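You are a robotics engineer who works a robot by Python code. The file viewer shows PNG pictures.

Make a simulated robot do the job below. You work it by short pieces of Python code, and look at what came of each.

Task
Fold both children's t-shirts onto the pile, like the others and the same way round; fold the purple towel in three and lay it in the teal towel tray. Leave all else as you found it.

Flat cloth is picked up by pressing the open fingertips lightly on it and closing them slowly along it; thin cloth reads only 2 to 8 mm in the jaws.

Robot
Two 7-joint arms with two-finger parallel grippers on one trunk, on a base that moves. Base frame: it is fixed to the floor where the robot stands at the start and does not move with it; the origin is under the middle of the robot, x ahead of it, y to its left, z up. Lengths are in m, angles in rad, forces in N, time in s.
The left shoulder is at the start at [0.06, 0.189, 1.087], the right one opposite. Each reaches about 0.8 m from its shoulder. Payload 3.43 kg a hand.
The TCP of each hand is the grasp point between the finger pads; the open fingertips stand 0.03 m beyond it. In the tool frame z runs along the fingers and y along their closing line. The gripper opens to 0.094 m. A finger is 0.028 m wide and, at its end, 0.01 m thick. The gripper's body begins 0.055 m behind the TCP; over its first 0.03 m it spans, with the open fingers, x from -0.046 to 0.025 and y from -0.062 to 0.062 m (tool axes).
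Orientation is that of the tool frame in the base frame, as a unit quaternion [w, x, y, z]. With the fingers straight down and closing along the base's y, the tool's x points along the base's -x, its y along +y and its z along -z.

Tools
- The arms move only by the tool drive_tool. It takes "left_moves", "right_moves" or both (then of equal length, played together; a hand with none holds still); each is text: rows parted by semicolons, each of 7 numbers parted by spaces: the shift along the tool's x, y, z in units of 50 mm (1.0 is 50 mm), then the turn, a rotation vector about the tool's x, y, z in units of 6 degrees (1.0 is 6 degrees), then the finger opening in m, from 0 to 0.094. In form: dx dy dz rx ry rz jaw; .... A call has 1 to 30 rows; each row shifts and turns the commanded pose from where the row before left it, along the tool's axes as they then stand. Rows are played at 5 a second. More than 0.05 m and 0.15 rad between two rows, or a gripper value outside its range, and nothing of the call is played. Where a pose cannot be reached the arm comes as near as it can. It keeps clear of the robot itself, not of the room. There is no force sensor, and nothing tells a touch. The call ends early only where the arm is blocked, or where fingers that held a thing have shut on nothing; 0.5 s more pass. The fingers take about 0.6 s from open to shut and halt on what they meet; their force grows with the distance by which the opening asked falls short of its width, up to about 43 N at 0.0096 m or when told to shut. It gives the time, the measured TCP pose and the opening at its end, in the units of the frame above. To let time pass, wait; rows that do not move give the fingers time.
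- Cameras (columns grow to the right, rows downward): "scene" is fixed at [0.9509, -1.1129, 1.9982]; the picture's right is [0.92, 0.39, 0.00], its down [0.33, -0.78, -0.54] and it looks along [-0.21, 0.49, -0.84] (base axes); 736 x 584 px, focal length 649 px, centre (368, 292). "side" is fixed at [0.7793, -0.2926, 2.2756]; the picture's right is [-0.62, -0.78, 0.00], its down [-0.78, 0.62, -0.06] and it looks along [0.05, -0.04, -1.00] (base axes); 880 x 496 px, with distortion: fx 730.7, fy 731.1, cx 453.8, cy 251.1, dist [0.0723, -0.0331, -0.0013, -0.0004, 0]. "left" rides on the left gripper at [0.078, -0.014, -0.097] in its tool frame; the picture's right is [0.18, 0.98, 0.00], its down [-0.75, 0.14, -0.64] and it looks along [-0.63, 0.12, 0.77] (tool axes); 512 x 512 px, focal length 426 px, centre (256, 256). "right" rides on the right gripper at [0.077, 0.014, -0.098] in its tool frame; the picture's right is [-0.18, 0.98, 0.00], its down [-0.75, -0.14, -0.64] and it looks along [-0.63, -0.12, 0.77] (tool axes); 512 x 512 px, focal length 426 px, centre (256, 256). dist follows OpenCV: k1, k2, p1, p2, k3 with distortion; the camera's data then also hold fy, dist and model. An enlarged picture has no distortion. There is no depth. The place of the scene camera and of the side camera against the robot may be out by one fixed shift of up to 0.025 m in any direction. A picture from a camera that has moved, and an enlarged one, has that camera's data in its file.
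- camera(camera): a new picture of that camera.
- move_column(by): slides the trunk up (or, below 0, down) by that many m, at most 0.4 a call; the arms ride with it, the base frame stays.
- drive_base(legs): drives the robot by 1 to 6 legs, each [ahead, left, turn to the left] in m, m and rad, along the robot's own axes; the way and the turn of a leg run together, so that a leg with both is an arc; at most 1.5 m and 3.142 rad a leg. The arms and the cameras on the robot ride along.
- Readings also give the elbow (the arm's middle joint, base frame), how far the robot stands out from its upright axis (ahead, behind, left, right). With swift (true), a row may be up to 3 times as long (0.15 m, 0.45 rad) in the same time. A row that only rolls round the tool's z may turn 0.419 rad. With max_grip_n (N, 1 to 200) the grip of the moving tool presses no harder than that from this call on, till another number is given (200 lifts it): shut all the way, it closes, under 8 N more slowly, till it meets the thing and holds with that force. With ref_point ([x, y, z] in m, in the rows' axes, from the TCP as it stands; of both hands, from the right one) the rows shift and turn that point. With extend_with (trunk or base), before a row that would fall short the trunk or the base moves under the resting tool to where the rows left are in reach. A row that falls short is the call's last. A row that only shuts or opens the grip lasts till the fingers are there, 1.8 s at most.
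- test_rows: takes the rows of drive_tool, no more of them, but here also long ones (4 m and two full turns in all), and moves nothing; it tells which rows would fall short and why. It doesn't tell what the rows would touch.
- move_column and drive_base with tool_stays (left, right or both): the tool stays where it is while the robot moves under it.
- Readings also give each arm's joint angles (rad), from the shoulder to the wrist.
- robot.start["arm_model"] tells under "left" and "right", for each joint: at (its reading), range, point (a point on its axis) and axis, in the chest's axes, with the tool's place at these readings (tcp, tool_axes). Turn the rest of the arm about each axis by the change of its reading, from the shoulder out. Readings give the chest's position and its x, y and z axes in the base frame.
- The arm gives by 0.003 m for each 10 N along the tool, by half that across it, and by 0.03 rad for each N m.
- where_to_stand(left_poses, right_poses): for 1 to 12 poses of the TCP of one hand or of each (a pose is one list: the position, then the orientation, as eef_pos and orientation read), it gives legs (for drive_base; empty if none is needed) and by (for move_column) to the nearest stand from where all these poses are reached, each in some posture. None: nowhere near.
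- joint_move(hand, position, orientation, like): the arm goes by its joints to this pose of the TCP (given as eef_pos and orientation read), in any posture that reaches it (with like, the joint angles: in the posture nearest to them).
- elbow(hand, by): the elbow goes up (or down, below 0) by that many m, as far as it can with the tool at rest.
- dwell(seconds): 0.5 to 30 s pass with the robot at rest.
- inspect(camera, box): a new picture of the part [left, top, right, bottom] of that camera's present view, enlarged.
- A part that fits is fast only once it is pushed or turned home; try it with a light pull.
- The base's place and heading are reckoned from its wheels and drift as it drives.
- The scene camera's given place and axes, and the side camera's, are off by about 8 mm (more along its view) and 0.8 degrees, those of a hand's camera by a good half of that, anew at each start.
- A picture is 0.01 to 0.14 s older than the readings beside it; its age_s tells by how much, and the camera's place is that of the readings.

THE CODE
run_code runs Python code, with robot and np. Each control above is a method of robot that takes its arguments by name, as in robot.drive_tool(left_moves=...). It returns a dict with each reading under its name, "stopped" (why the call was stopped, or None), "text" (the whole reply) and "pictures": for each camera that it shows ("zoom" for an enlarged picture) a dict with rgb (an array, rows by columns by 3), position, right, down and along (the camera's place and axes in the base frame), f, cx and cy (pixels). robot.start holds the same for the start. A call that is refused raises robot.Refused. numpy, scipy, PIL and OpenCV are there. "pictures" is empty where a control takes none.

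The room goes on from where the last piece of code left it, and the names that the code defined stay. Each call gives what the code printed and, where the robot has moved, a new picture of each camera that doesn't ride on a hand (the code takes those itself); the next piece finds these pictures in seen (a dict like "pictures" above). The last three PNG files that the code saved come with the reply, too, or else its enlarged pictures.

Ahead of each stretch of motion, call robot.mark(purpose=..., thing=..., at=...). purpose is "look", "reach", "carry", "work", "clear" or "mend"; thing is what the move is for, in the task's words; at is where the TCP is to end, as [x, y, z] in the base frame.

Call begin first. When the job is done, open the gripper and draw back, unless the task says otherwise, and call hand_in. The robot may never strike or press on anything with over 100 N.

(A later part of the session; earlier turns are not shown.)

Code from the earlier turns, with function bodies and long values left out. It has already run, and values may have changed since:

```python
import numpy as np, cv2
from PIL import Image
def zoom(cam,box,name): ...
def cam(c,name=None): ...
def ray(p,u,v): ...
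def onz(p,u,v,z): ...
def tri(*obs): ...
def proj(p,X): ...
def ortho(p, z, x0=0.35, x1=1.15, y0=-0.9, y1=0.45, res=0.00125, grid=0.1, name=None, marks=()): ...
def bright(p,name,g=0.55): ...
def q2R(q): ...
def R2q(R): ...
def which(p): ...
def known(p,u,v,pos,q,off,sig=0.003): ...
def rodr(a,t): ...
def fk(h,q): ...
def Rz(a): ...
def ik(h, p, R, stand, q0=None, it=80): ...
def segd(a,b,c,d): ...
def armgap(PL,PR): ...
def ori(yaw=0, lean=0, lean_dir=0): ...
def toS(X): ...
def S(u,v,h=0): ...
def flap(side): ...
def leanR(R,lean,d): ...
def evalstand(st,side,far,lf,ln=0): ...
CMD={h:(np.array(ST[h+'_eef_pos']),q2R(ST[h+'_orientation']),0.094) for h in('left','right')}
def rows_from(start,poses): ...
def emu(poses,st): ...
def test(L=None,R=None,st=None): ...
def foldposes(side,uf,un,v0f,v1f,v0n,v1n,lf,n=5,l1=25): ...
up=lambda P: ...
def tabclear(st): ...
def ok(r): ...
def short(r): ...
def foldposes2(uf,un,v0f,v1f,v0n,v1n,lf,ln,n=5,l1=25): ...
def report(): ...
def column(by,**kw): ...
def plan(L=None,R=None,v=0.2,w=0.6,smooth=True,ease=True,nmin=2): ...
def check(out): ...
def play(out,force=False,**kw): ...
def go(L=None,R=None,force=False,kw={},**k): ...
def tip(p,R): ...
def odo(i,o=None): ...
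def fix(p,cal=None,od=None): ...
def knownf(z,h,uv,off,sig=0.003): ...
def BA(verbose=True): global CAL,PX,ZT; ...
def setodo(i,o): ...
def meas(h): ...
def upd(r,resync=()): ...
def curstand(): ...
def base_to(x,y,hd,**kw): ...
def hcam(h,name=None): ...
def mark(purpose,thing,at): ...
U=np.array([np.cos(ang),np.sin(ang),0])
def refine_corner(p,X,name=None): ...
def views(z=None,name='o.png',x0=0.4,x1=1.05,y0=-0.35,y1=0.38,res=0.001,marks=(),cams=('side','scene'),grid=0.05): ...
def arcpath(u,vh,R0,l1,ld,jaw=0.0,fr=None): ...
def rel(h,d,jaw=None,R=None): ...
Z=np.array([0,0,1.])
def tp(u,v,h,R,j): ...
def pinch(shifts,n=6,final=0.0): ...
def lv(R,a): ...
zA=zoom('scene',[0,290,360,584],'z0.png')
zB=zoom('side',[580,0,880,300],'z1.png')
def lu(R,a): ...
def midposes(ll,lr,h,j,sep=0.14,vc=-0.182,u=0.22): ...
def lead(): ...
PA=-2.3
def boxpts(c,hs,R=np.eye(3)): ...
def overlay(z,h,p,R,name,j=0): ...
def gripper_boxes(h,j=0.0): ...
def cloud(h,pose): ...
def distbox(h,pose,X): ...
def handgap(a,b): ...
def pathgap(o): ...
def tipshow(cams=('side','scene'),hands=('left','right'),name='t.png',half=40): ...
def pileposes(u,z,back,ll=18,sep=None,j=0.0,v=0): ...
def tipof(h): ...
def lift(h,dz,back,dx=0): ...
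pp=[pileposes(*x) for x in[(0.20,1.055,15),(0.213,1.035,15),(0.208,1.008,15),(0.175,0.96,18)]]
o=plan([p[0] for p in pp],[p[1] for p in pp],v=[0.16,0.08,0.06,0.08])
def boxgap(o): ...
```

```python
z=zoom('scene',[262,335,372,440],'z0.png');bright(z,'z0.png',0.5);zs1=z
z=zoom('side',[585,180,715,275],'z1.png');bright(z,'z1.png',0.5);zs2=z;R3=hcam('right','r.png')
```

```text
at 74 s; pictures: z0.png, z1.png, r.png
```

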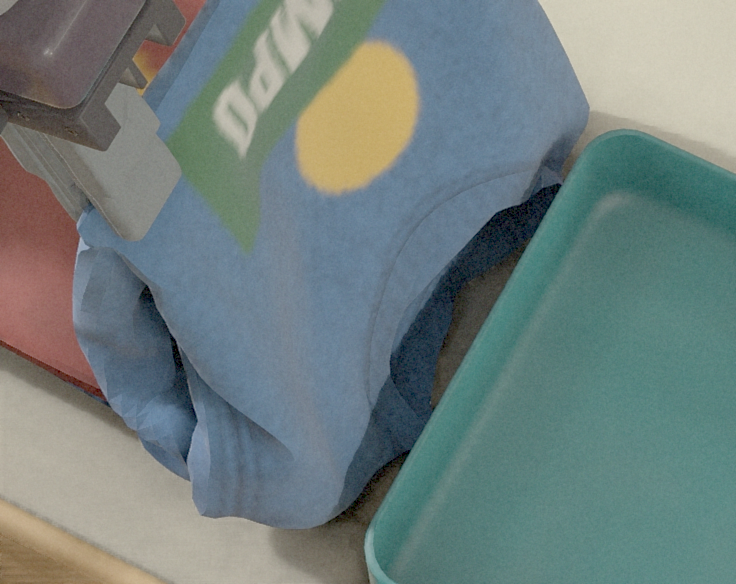

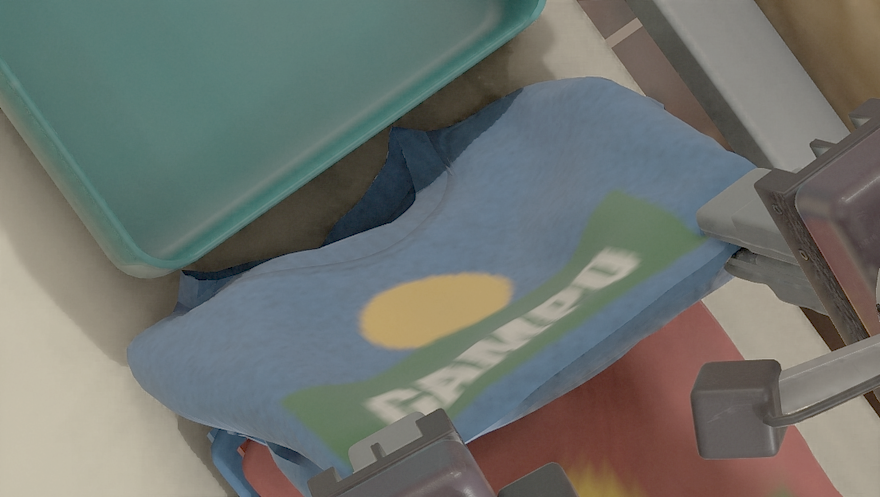

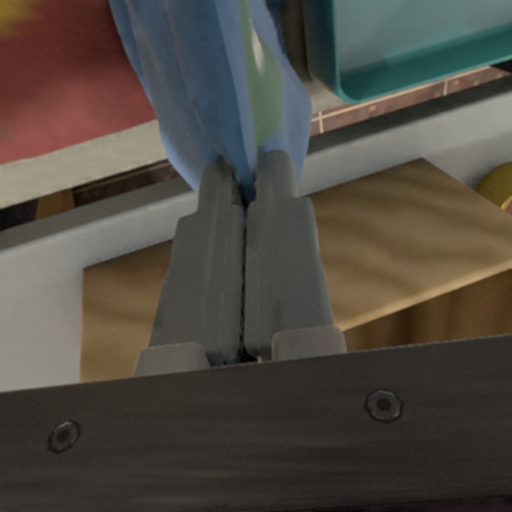

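```python
pp=[pileposes(*x) for x in[(0.12,0.94,22),(0.06,0.89,27),(0.022,0.843,30)]]
o=plan([p[0] for p in pp],[p[1] for p in pp],v=0.09);print(pathgap(o),boxgap(o))
if play(o):
    report();z=zoom('scene',[190,260,380,440],'z0.png');bright(z,'z0.png',0.6);P=views(z=0.83,x0=0.38,x1=0.75,y0=-0.87,y1=-0.5,res=0.0006);L3=hcam('left','l.png')
```

```text
0.028 0.049
t 76.8 stopped None base [0.0997, -0.458, -0.247] chest z 1.1478
left [ 0.4527 -0.5884  0.8678] err mm [-1.3 -0.6  0.1] ang 0.3 jaw 0.0058 q [-0.74, 0.461, 0.801, 1.831, 0.398, -0.559, -1.119]
right [ 0.4458 -0.7413  0.8688] err mm [-1.3 -1.7 -0.2] ang 0.2 jaw 0.0058 q [0.098, -0.22, 1.639, 1.407, 2.484, 0.239, -1.185]
at 78 s; pictures: scene, side, z0.png, o.png, l.png
```

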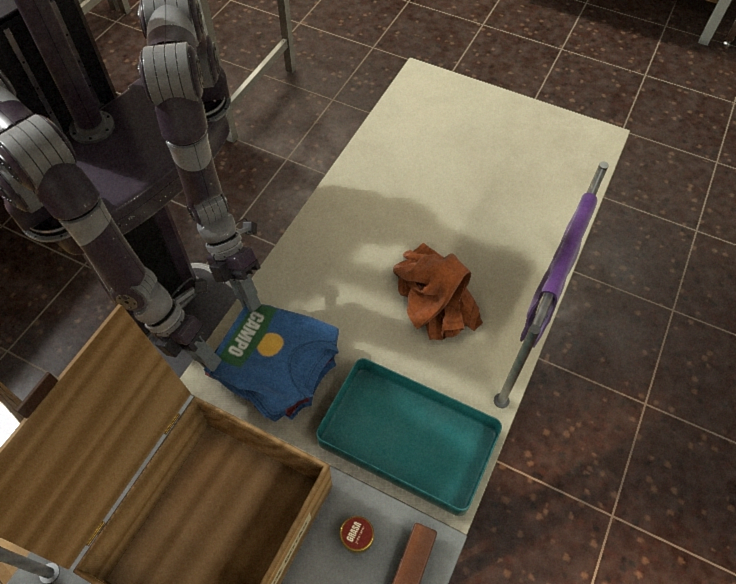

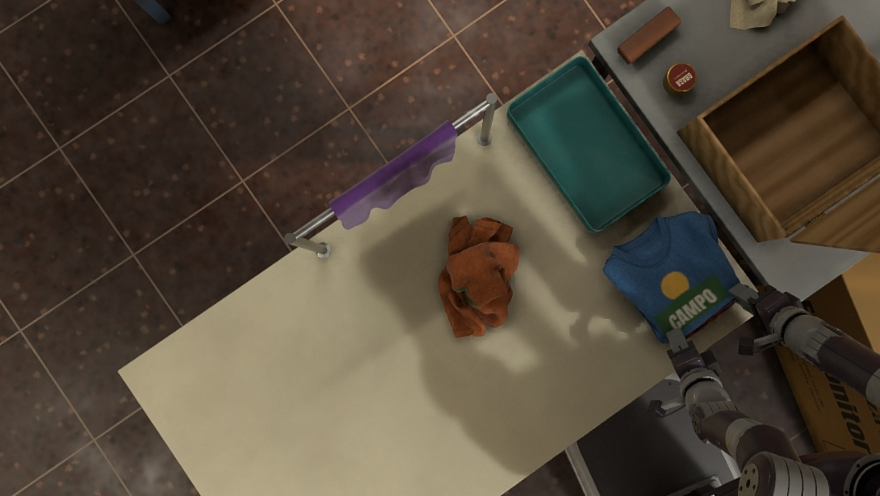

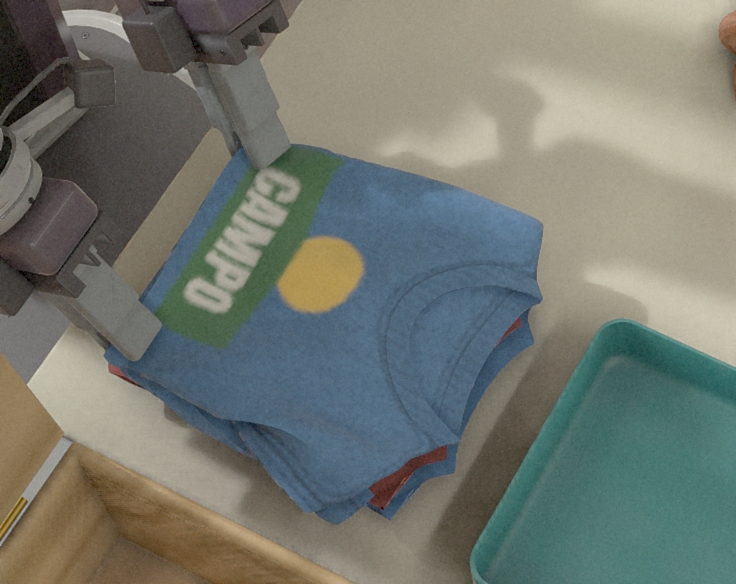

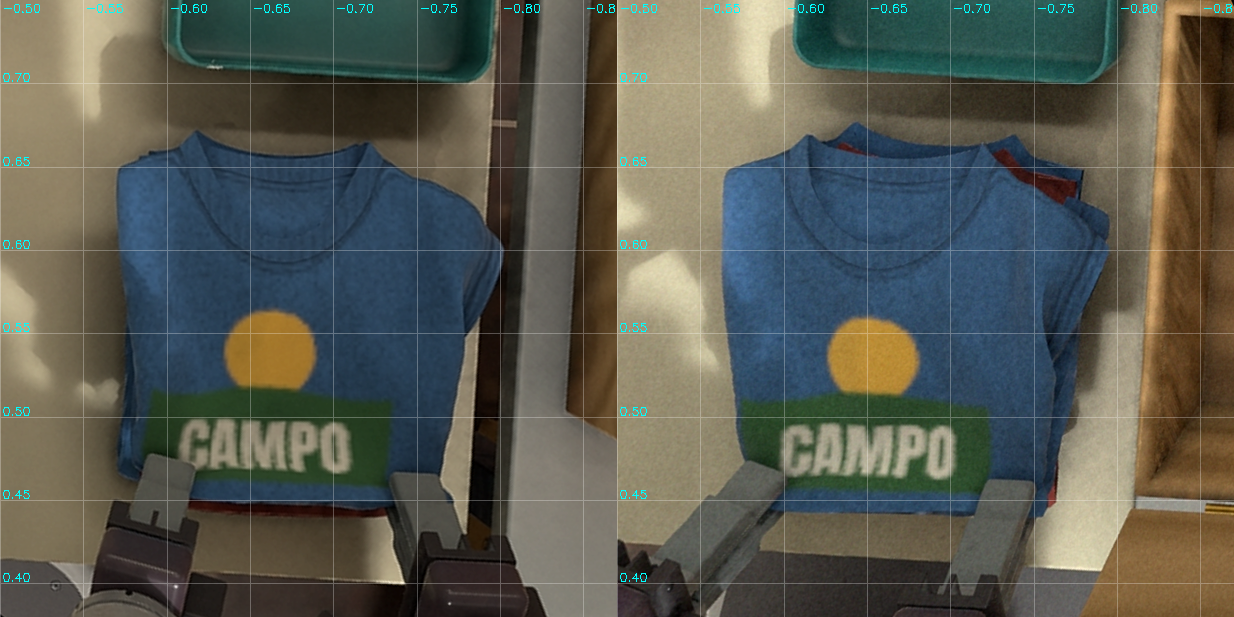

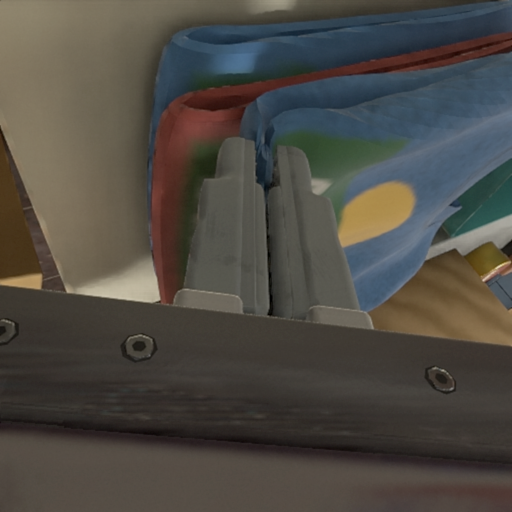

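```python
pp=[pileposes(0.019,0.844,30,j=0.026),pileposes(0.008,0.856,28,j=0.03),pileposes(0.005,0.895,18,j=0.035)]
o=plan([p[0] for p in pp],[p[1] for p in pp],v=[0.008,0.05,0.1]);print(pathgap(o),boxgap(o))
mark('clear','blue t-shirt',pp[-1][1][0])
if play(o):
    report();z=zoom('scene',[215,330,335,440],'z0.png');bright(z,'z0.png',0.5);zs1=z;z=zoom('side',[650,195,760,300],'z1.png');bright(z,'z1.png',0.5);zs2=z
    P=views(z=0.83,x0=0.38,x1=0.75,y0=-0.87,y1=-0.5,res=0.0006)
```

```text
0.028 0.052
t 79.4 stopped None base [0.0997, -0.458, -0.249] chest z 1.1495
left [ 0.4418 -0.5882  0.9215] err mm [-0.6 -0.9 -0.6] ang 0.4 jaw 0.035 q [-0.668, 0.244, 0.764, 1.862, 0.152, -0.168, -0.911]
right [ 0.4345 -0.7416  0.9238] err mm [-1.4 -2.5  0.3] ang 0.3 jaw 0.0343 q [0.073, 0.066, 0.908, 1.881, 1.801, 0.087, -0.49]
at 79 s; pictures: scene, side, z0.png, z1.png, o.png
```

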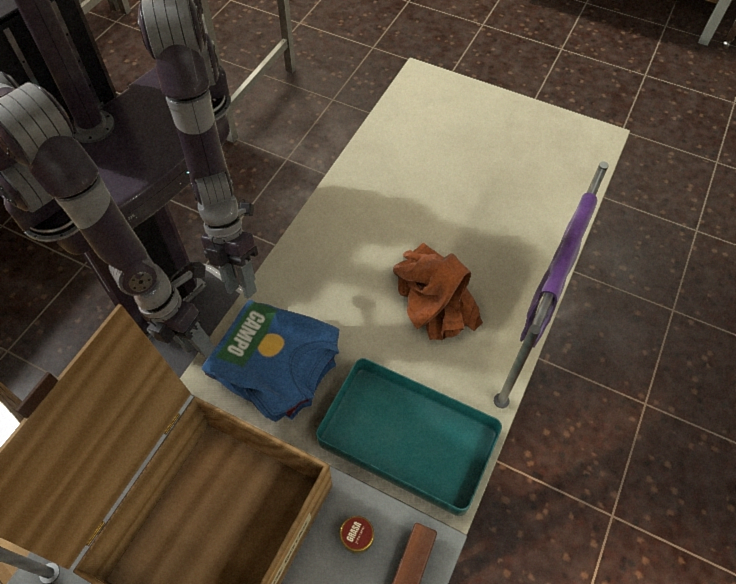

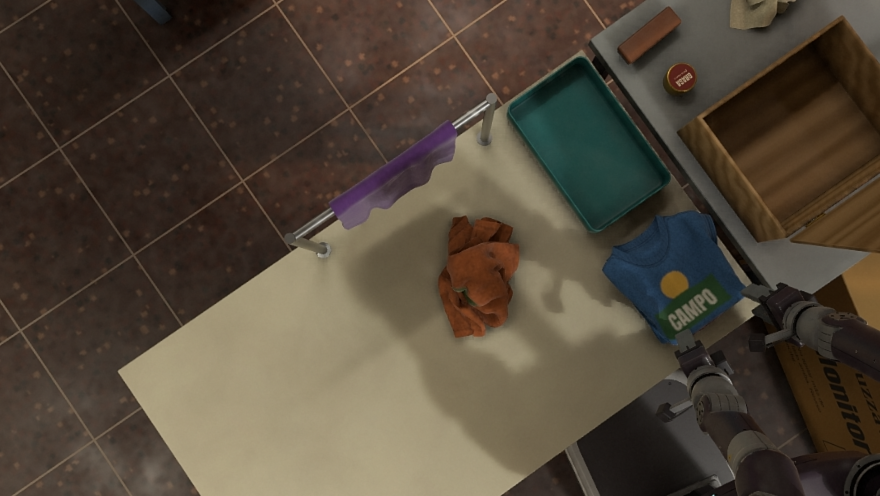

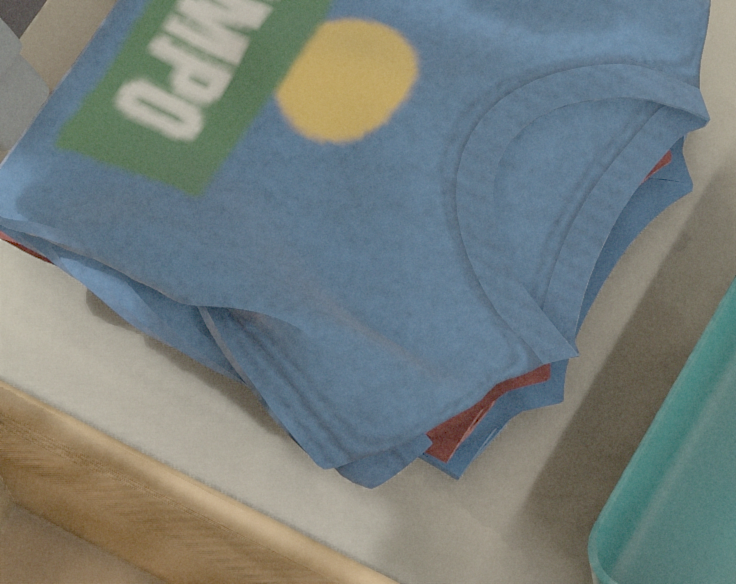

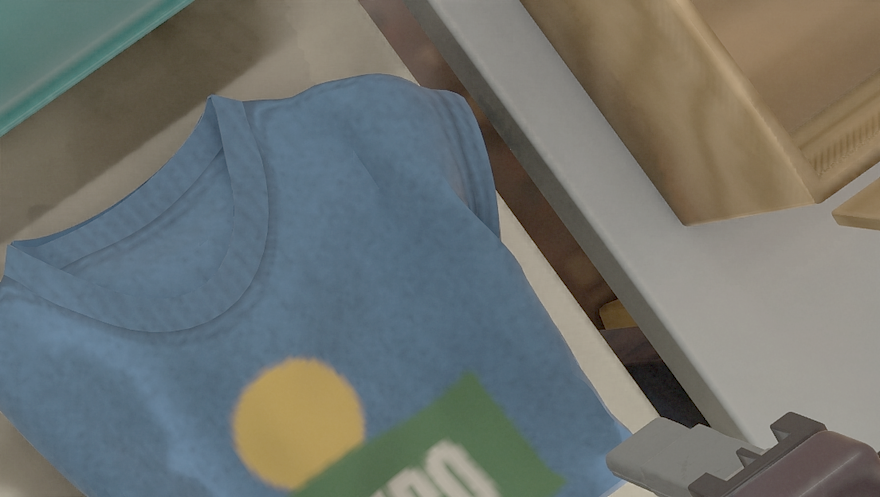

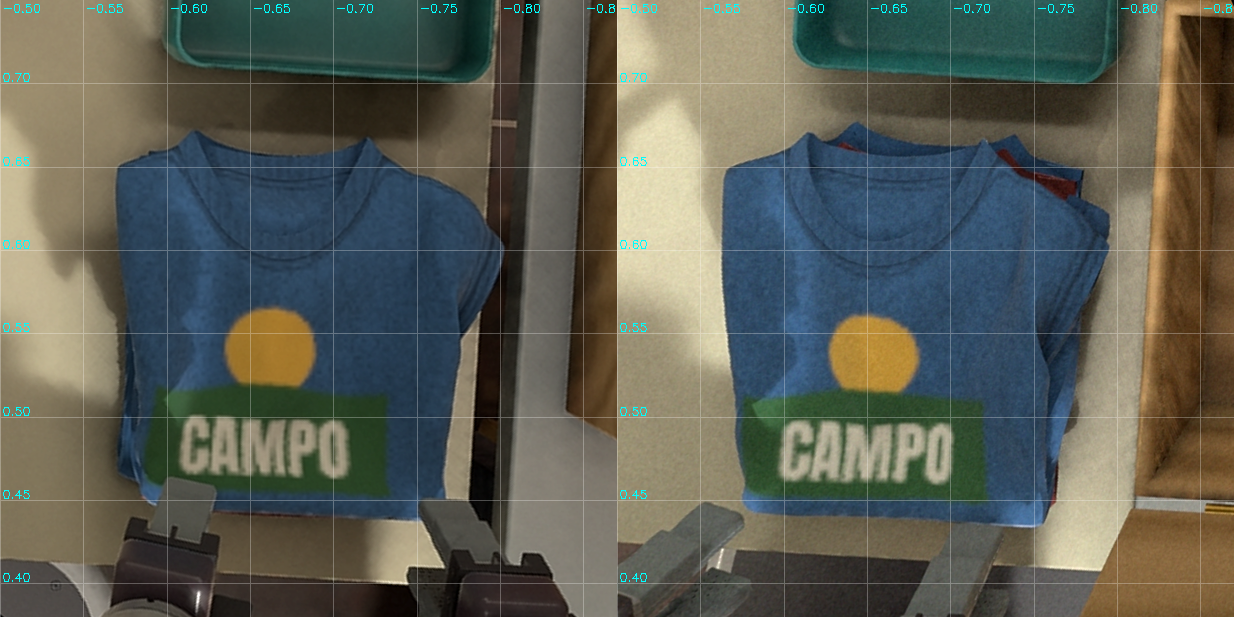

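```python
for k,a,b in[('tip',(325,468),(465,96)),('seam/shoulder',(350,458),(428,89)),('neckR',(578,357),(212,96)),('neckL',(709,122),(10,242)),('seam start',(200,307),(500,242)),('band TR',(200,196),(473,372)),('sun',(346,80),(298,425)),('collar low',(453,220),(182,332)),('hem corner',(374,488),(440,90))]:
    print(k,tri((fix(zs1),*a),(fix(zs2),*b)))
for z_ in(0.81,0.82,0.83,0.84):print(z_,'hem corner',onz(fix(zs1),374,488,z_),proj(fix(zs2),onz(fix(zs1),374,488,z_)),'red',onz(fix(zs1),445,460,z_))
L3=hcam('left','l.png');R3=hcam('right','r.png')
```

```text
tip (array([ 0.6045, -0.7985,  0.8412]), [0.0020250424040029772, 0.0020250424040030887])
seam/shoulder (array([ 0.613 , -0.7903,  0.8386]), [0.0009168331952049998, 0.0009168331952049266])
neckR (array([ 0.6669, -0.7209,  0.8299]), [0.0005465233985973275, 0.0005465233985974372])
neckL (array([ 0.672 , -0.6165,  0.8324]), [0.00013547038574318092, 0.00013547038574334585])
seam start (array([ 0.5467, -0.767 ,  0.8603]), [0.003851368602343451, 0.0038513686023430712])
band TR (array([ 0.5161, -0.726 ,  0.8497]), [0.0013369190866711594, 0.0013369190866712292])
sun (array([ 0.5414, -0.6589,  0.8419]), [0.00012350927936045577, 0.00012350927936048158])
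collar low (array([ 0.5863, -0.6652,  0.7667]), [0.0042459903881251594, 0.004245990388125229])
hem corner (array([ 0.6156, -0.7952,  0.828 ]), [0.006509026690567767, 0.006509026690568008])
0.81 hem corner [ 0.617  -0.7888  0.81  ] [398.1882  92.9684] red [ 0.6357 -0.7691  0.81  ]
0.82 hem corner [ 0.6198 -0.7917  0.82  ] [407.0254  80.6476] red [ 0.6384 -0.7721  0.82  ]
0.83 hem corner [ 0.6227 -0.7946  0.83  ] [415.9817  68.1609] red [ 0.6411 -0.7752  0.83  ]
0.84 hem corner [ 0.6255 -0.7975  0.84  ] [425.0592  55.5051] red [ 0.6437 -0.7783  0.84  ]
at 79 s; pictures: l.png, r.png
```

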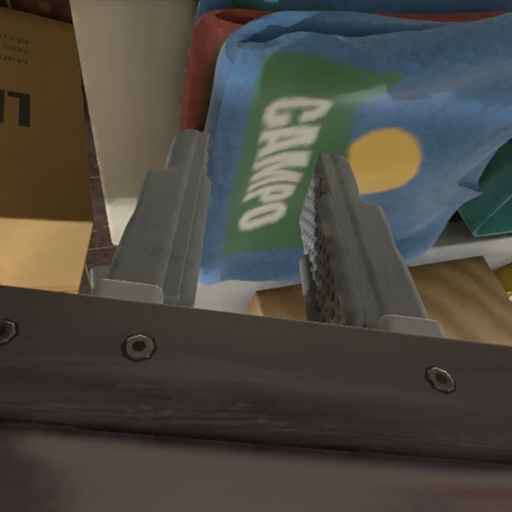

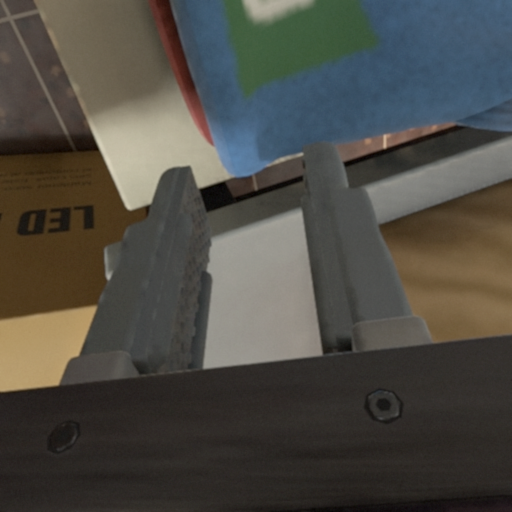

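```python
for z_ in(0.76,0.78,0.8):print(z_,onz(fix(zB),506,218,z_),onz(fix(zs2),687,225,z_))
print(tri((fix(zs2),816,203),(fix(zA),385,211)))
Rt=leanR(leanR(ori(PA-90),22,PA-90),8,PA)
def tw(x,y,z,R,j):return (tip([x,y,z],R),R,j)
Rp=[tw(0.54,-0.785,0.905,leanR(leanR(ori(PA-90),14,PA-90),12,PA),0.025),tw(0.606,-0.812,0.865,Rt,0.02),tw(0.608,-0.816,0.818,Rt,0.02),tw(0.608,-0.780,0.814,Rt,0.02)]
o=plan(R=Rp,v=[0.16,0.14,0.07,0.04]);print(pathgap(o),boxgap(o),short(check(o)))
```

```text
0.76 [ 0.7675 -0.8849  0.76  ] [ 0.489  -0.8663  0.76  ]
0.78 [ 0.7677 -0.8773  0.78  ] [ 0.4929 -0.8589  0.78  ]
0.8 [ 0.7679 -0.8696  0.8   ] [ 0.4968 -0.8515  0.8   ]
(array([ 0.5009, -0.8425,  0.9428]), [0.0003158733851291309, 0.00031587338512883474])
0.028 0.018 OK
at 79 s; pictures: scene, side
```

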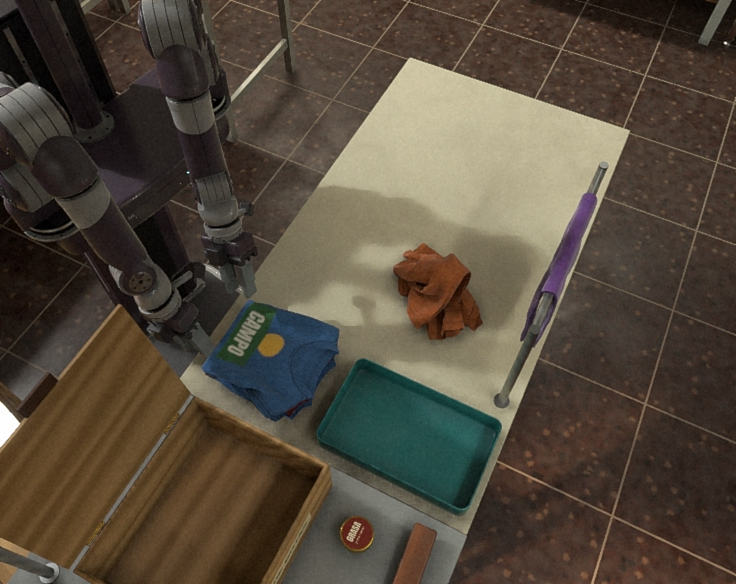

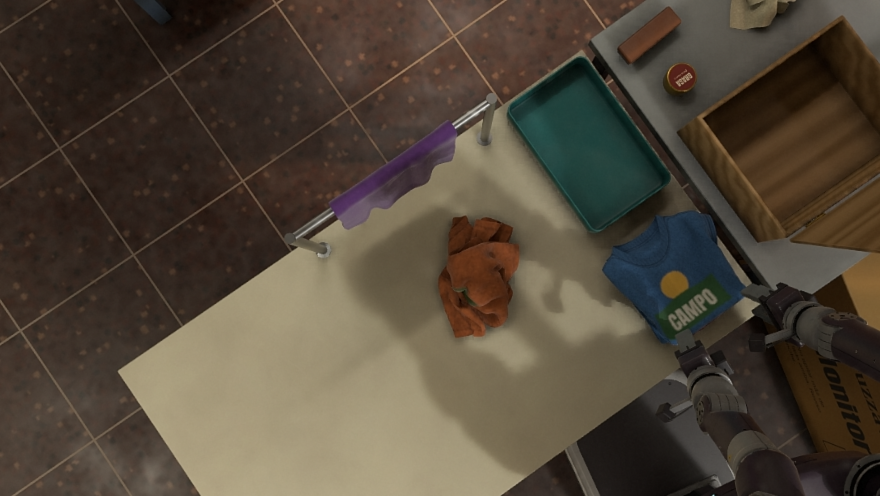

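```python
e=[onz(fix(zs2),*uv,0.82) for uv in[(470,60),(622,300),(722,440)]];print(e)
ey=np.interp(0.61,[e[2][0],e[1][0],e[0][0]],[e[2][1],e[1][1],e[0][1]]);print('edge y',ey)
Rp=[tw(0.54,-0.785,0.905,leanR(leanR(ori(PA-90),14,PA-90),12,PA),0.025),tw(0.606,-0.810,0.868,Rt,0.02),tw(0.608,-0.813,0.836,Rt,0.02),tw(0.608,-0.797,0.818,Rt,0.02),tw(0.608,-0.779,0.814,Rt,0.02)]
o=plan(R=Rp,v=[0.16,0.14,0.07,0.04,0.04])
X=np.vstack([cloud('right',p) for p in o['right']]);g=np.hypot(np.maximum(X[:,1]-ey,0),np.maximum(X[:,2]-0.82,0)).min();print(pathgap(o),boxgap(o),g)
if g>0.007:
    mark('mend','blue t-shirt',Rp[-1][0])
    if play(o):
        report();z=zoom('scene',[215,330,335,440],'z0.png');bright(z,'z0.png',0.5);R3=hcam('right','r.png');P=views(z=0.84,x0=0.38,x1=0.75,y0=-0.87,y1=-0.5,res=0.0006)
```

```text
[array([ 0.6101, -0.8178,  0.82  ]), array([ 0.4936, -0.8029,  0.82  ]), array([ 0.4232, -0.7979,  0.82  ])]
edge y -0.8177827596817893
0.028 0.021 0.004199197802747386
at 79 s; pictures: none, as the robot has not moved
```

```python
Rp=[tw(0.54,-0.785,0.905,leanR(leanR(ori(PA-90),14,PA-90),12,PA),0.025),tw(0.606,-0.808,0.868,Rt,0.02),tw(0.608,-0.810,0.838,Rt,0.02),tw(0.608,-0.792,0.819,Rt,0.02),tw(0.608,-0.778,0.814,Rt,0.02)]
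o=plan(R=Rp,v=[0.16,0.14,0.07,0.04,0.04])
X=np.vstack([cloud('right',p) for p in o['right']]);g=np.hypot(np.maximum(X[:,1]-ey,0),np.maximum(X[:,2]-0.82,0)).min();print(pathgap(o),boxgap(o),g)
if g>0.007:
    mark('mend','blue t-shirt',Rp[-1][0])
    if play(o):
        report();z=zoom('scene',[215,330,335,440],'z0.png');bright(z,'z0.png',0.5);R3=hcam('right','r.png');P=views(z=0.84,x0=0.38,x1=0.75,y0=-0.87,y1=-0.5,res=0.0006)
```

```text
0.028 0.024 0.007886416280232771
t 83.0 stopped None base [0.0997, -0.458, -0.247] chest z 1.1495
left [ 0.4411 -0.5875  0.9216] err mm [-1.3 -0.2 -0.5] ang 0.3 jaw 0.035 q [-0.672, 0.243, 0.764, 1.868, 0.159, -0.171, -0.916]
right [ 0.6035 -0.768   0.8426] err mm [-1.  -1.4  1.1] ang 0.2 jaw 0.018 q [-0.166, 1.227, -0.166, 1.566, 2.293, -0.515, -0.827]
at 83 s; pictures: scene, side, z0.png, r.png, o.png
```

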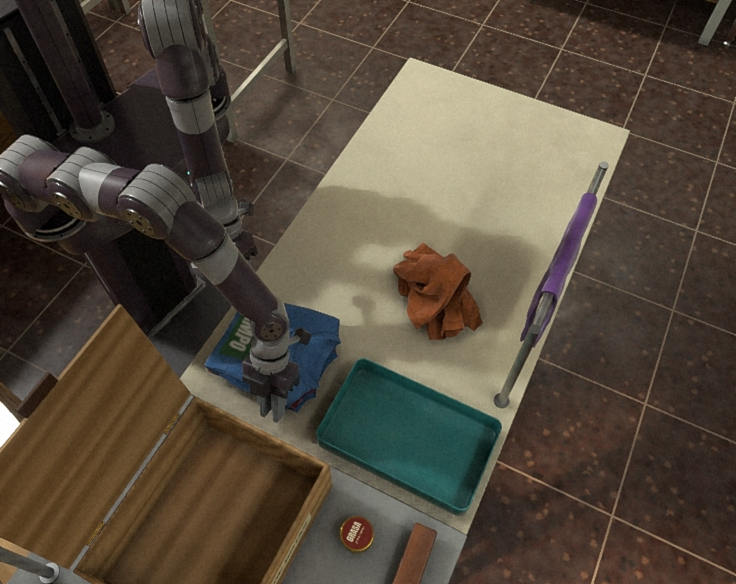

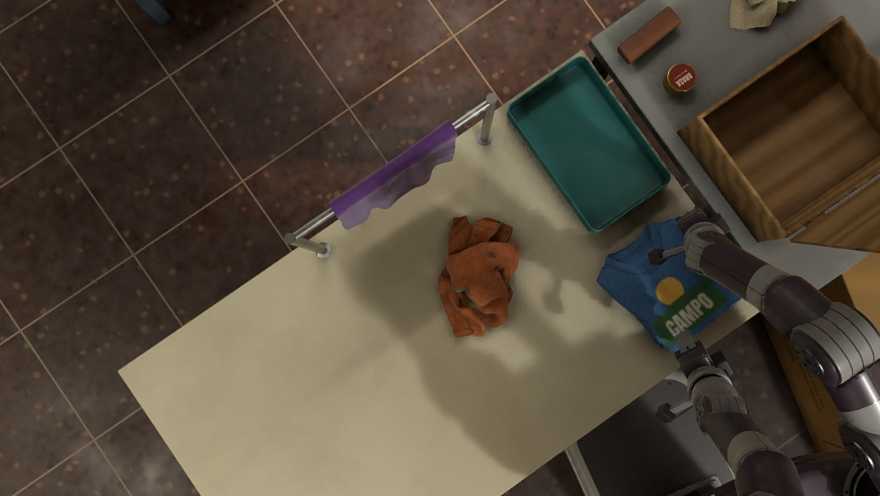

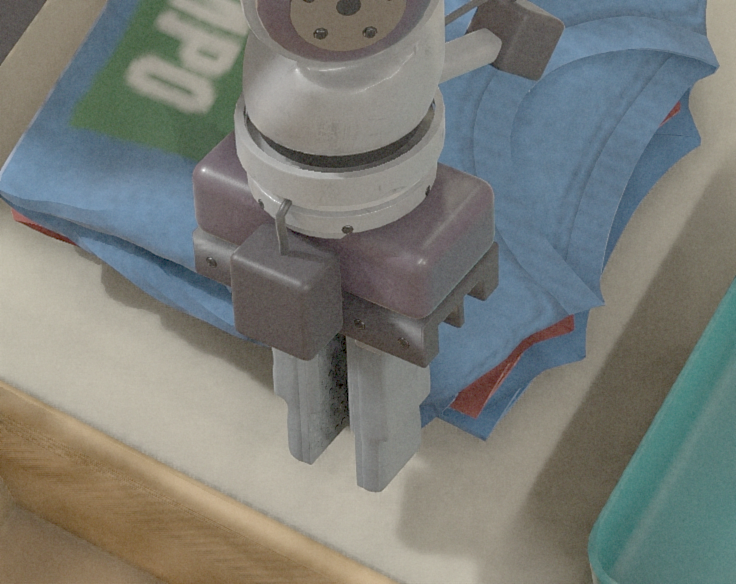

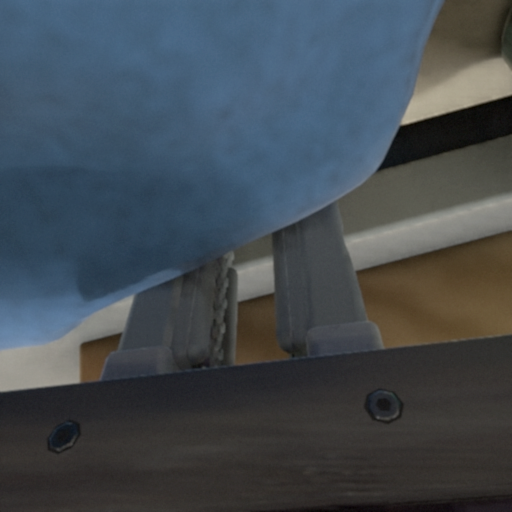

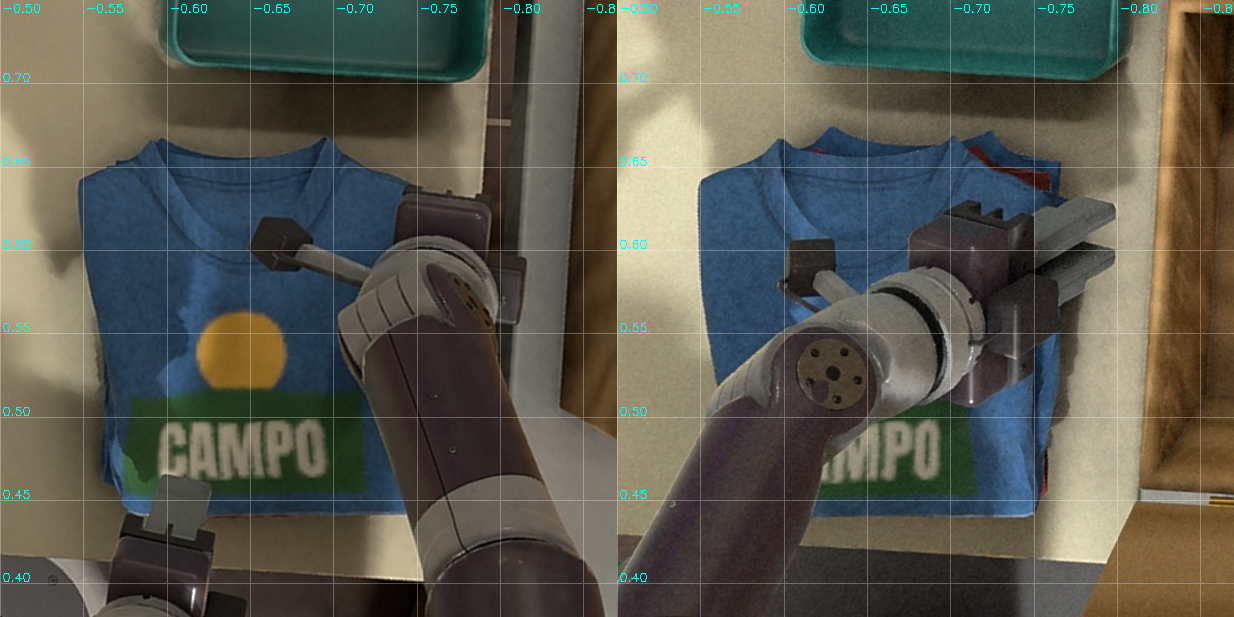

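```python
Rp=[tw(0.607,-0.792,0.83,Rt,0.02),tw(0.60,-0.79,0.875,Rt,0.02),tw(0.56,-0.70,0.96,leanR(ori(PA-70),8,PA-90),0.03)]
Lp=[rel('left',[0,0.005,0.01]),rel('left',[0.01,0.04,0.04]),tw(0.52,-0.44,0.98,ori(PA-50),0.035)]
o=plan(Lp,Rp,v=[0.06,0.12,0.2]);print(pathgap(o),boxgap(o))
mark('clear','blue t-shirt',Rp[-1][0])
if play(o):
    report();z=zoom('scene',[200,290,350,430],'z0.png');bright(z,'z0.png',0.5);zs1=z;P=views(z=0.84,x0=0.38,x1=0.75,y0=-0.87,y1=-0.5,res=0.0006)
```

```text
0.09 0.042
NOT PLAYED: right hand would fall short: row 12 (row 12: joint 3, 5 at its end (1 is at the shoulder); short by 0.009 m and 0.052 rad; another posture of the arm reaches the last pose; with extend_with the robot looks for a place from which the rows are in reach)
at 83 s; pictures: scene, side
```

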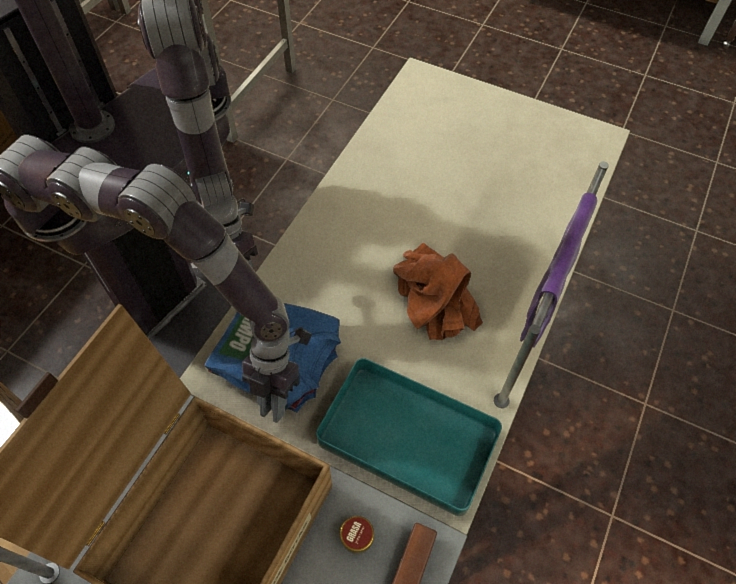

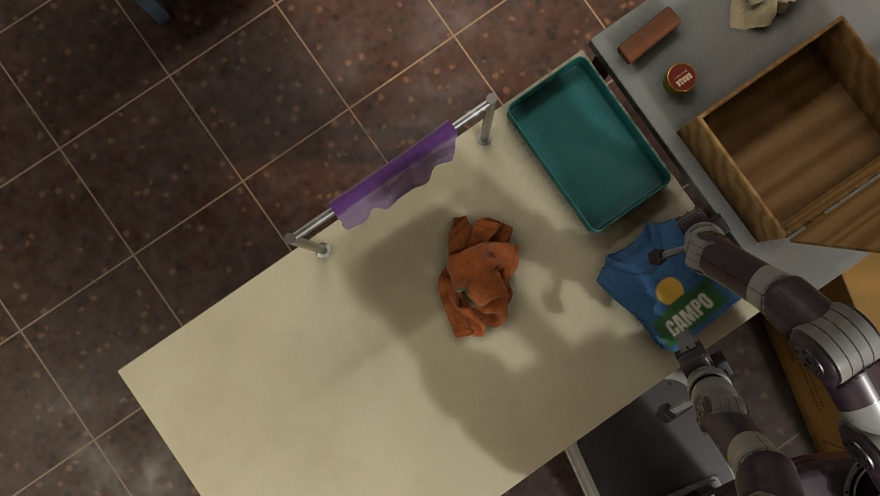

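```python
Rp=[tw(0.607,-0.792,0.83,Rt,0.02),tw(0.60,-0.79,0.875,Rt,0.02),tw(0.58,-0.745,0.95,Rt,0.03)]
o=plan(R=Rp,v=[0.06,0.12,0.2]);print(pathgap(o),boxgap(o))
mark('clear','blue t-shirt',Rp[-1][0])
if play(o):
    report();z=zoom('scene',[200,290,350,430],'z0.png');bright(z,'z0.png',0.5);zs1=z;P=views(z=0.84,x0=0.38,x1=0.75,y0=-0.87,y1=-0.5,res=0.0006);R3=hcam('right','r.png')
```

```text
0.097 0.042
t 85.0 stopped None base [0.0997, -0.458, -0.249] chest z 1.1495
left [ 0.4413 -0.5876  0.9216] err mm [-1.1 -0.3 -0.5] ang 0.2 jaw 0.035 q [-0.67, 0.243, 0.764, 1.866, 0.157, -0.171, -0.915]
right [ 0.5749 -0.7347  0.9788] err mm [-1.6 -1.1  1.3] ang 0.4 jaw 0.0286 q [-0.234, 0.846, -0.19, 1.819, 2.468, -0.646, -0.967]
at 85 s; pictures: scene, side, z0.png, o.png, r.png
```

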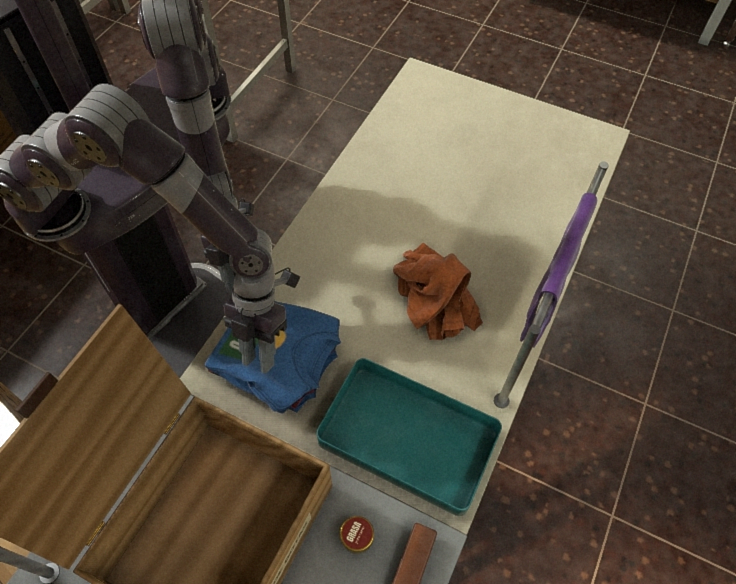

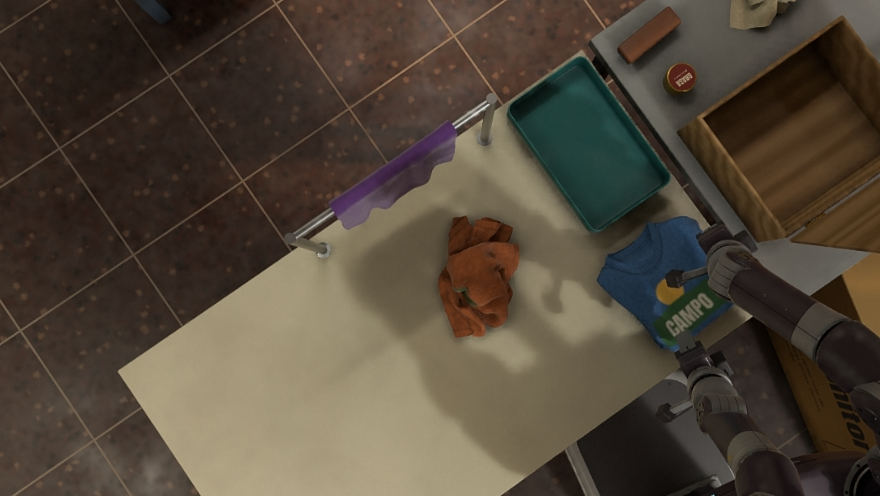

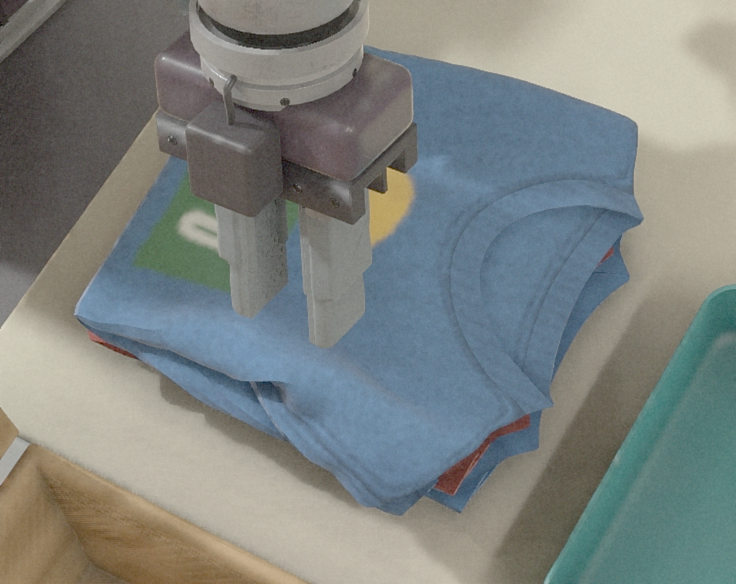

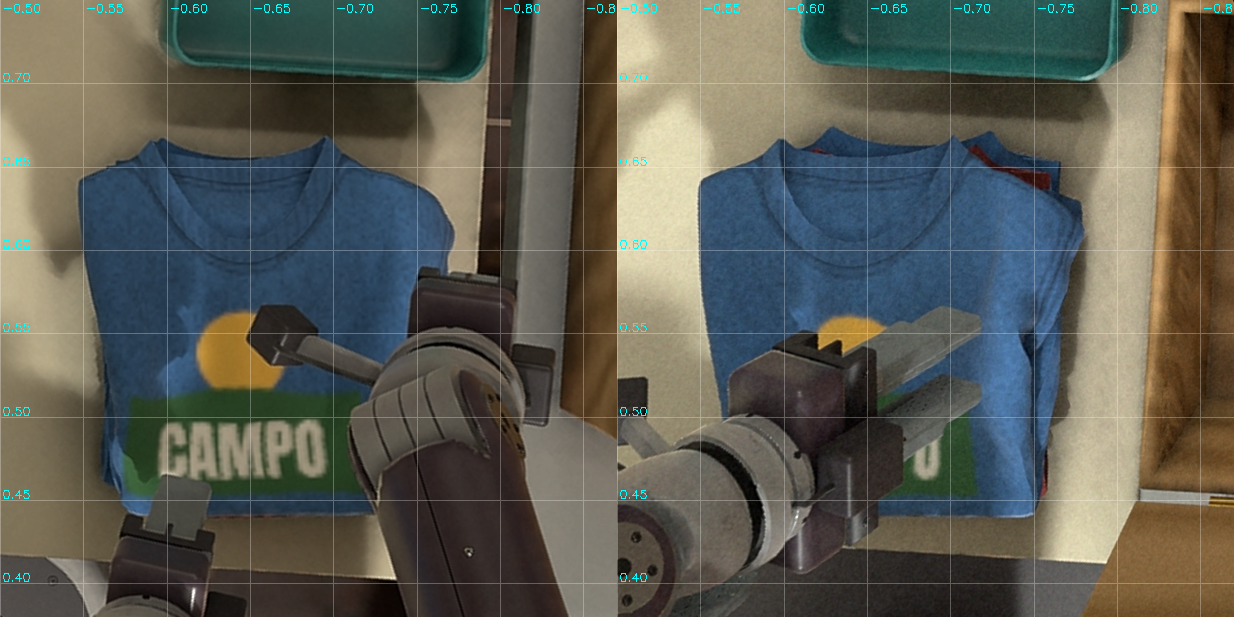

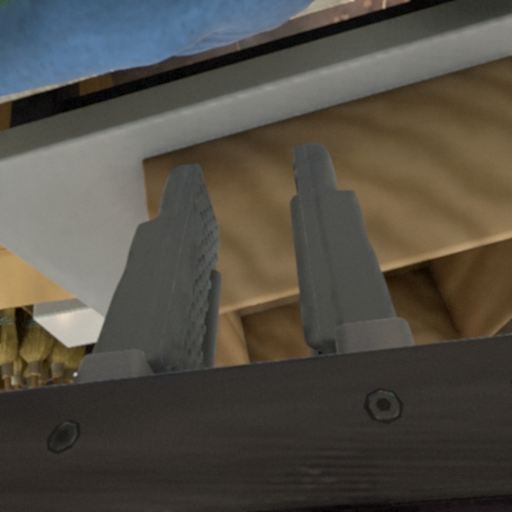

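```python
zo1=zoom('scene',[380,232,495,348],'z0.png');bright(zo1,'z0.png',0.55)
zo2=zoom('side',[415,205,545,345],'z1.png');bright(zo2,'z1.png',0.55)
zo3=zoom('side',[425,275,525,345],'z2.png');bright(zo3,'z2.png',0.5)
```

```text
at 85 s; pictures: z0.png, z1.png, z2.png
```

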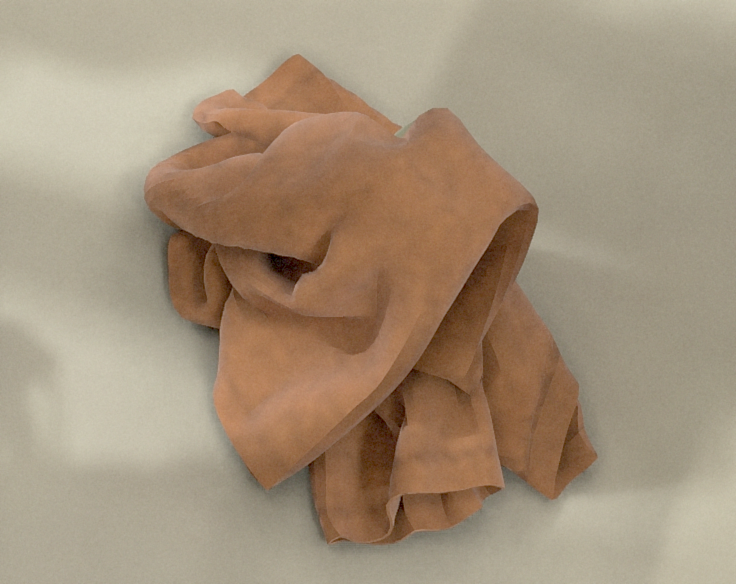

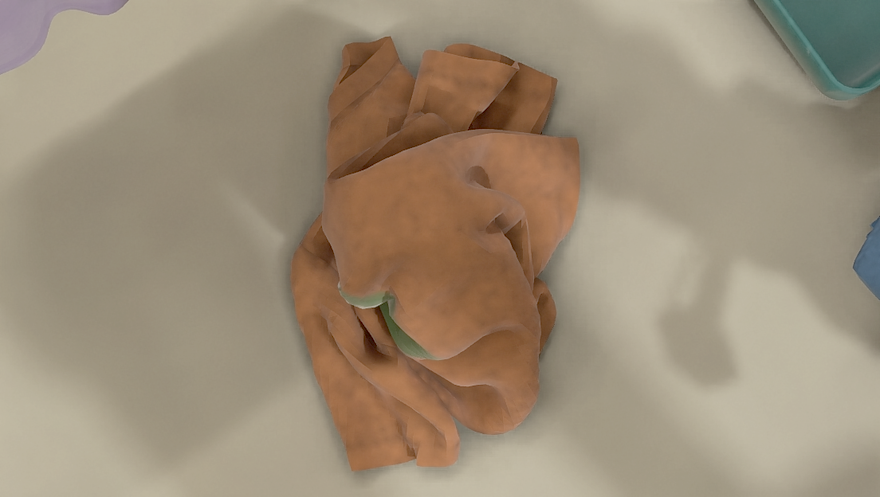

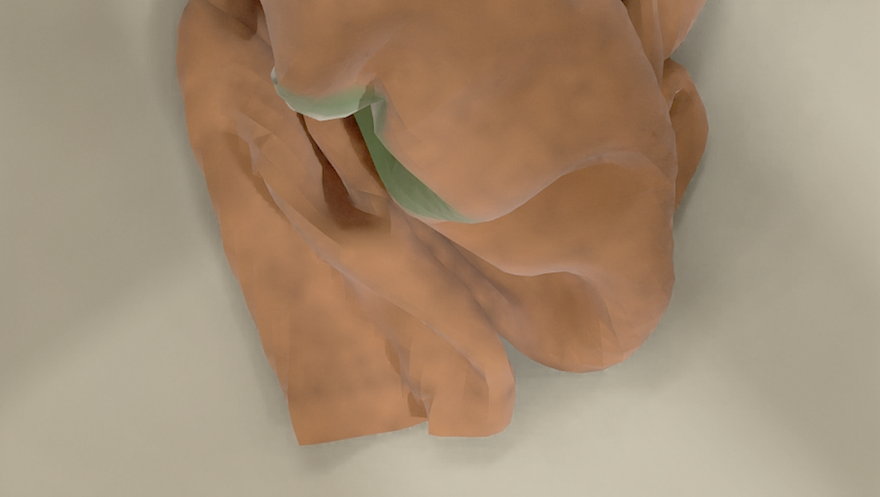

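```python
def enh(p,name,clip=3.0):
    lab=cv2.cvtColor(p['rgb'],cv2.COLOR_RGB2LAB);l=cv2.fastNlMeansDenoising(lab[...,0],None,3,5,15)
    l=(255*(l/255.)**0.6).astype(np.uint8);lab[...,0]=cv2.createCLAHE(clip,(4,4)).apply(l);Image.fromarray(cv2.cvtColor(lab,cv2.COLOR_LAB2RGB)).save(name)
zo4=zoom('scene',[410,262,492,345],'z0.png');enh(zo4,'z0.png')
zo5=zoom('side',[435,208,530,275],'z1.png');enh(zo5,'z1.png')
for k,a,b in[('corner1',(268,488),(579,140)),('hem turn',(533,205),(328,180)),('corner2?',(473,393),(432,114)),('cuff a',(503,487),(424,52)),('cuff b',(390,500),(518,66)),('cuff c',(330,542),(557,79)),('far a',(555,498),(389,37)),('far b',(597,458),(345,45)),('near a',(297,55),(352,471)),('near b',(232,90),(418,466)),('peak',(440,108),(340,290))]:
    print(k,tri((fix(zo1),*a),(fix(zo2),*b)))
```

```text
corner1 (array([ 0.7901, -0.4796,  0.7894]), [0.0008149949341059334, 0.0008149949341058503])
hem turn (array([ 0.8556, -0.3516,  0.8669]), [0.0009778747711961346, 0.000977874771196051])
corner2? (array([ 0.8546, -0.4206,  0.8207]), [0.0030731107689294167, 0.00307311076892926])
cuff a (array([ 0.8827, -0.4419,  0.7937]), [0.0006674235793205548, 0.0006674235793203389])
cuff b (array([ 0.8426, -0.4767,  0.8117]), [0.00043620572606334443, 0.00043620572606344537])
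cuff c (array([ 0.824 , -0.4922,  0.7876]), [0.00033325665711571274, 0.0003332566571156837])
far a (array([ 0.9034, -0.4324,  0.7834]), [2.8762737814773002e-05, 2.8762737814723197e-05])
far b (array([ 0.9145, -0.4096,  0.7883]), [0.000574940433676915, 0.0005749404336769517])
near a (array([ 0.7225, -0.2619,  0.7886]), [0.0006275452289390121, 0.0006275452289389243])
near b (array([ 0.702 , -0.2927,  0.7892]), [0.00014765402081658887, 0.00014765402081671472])
peak (array([ 0.8043, -0.3199,  0.8668]), [0.001840210673731041, 0.001840210673731267])
at 85 s; pictures: z0.png, z1.png
```

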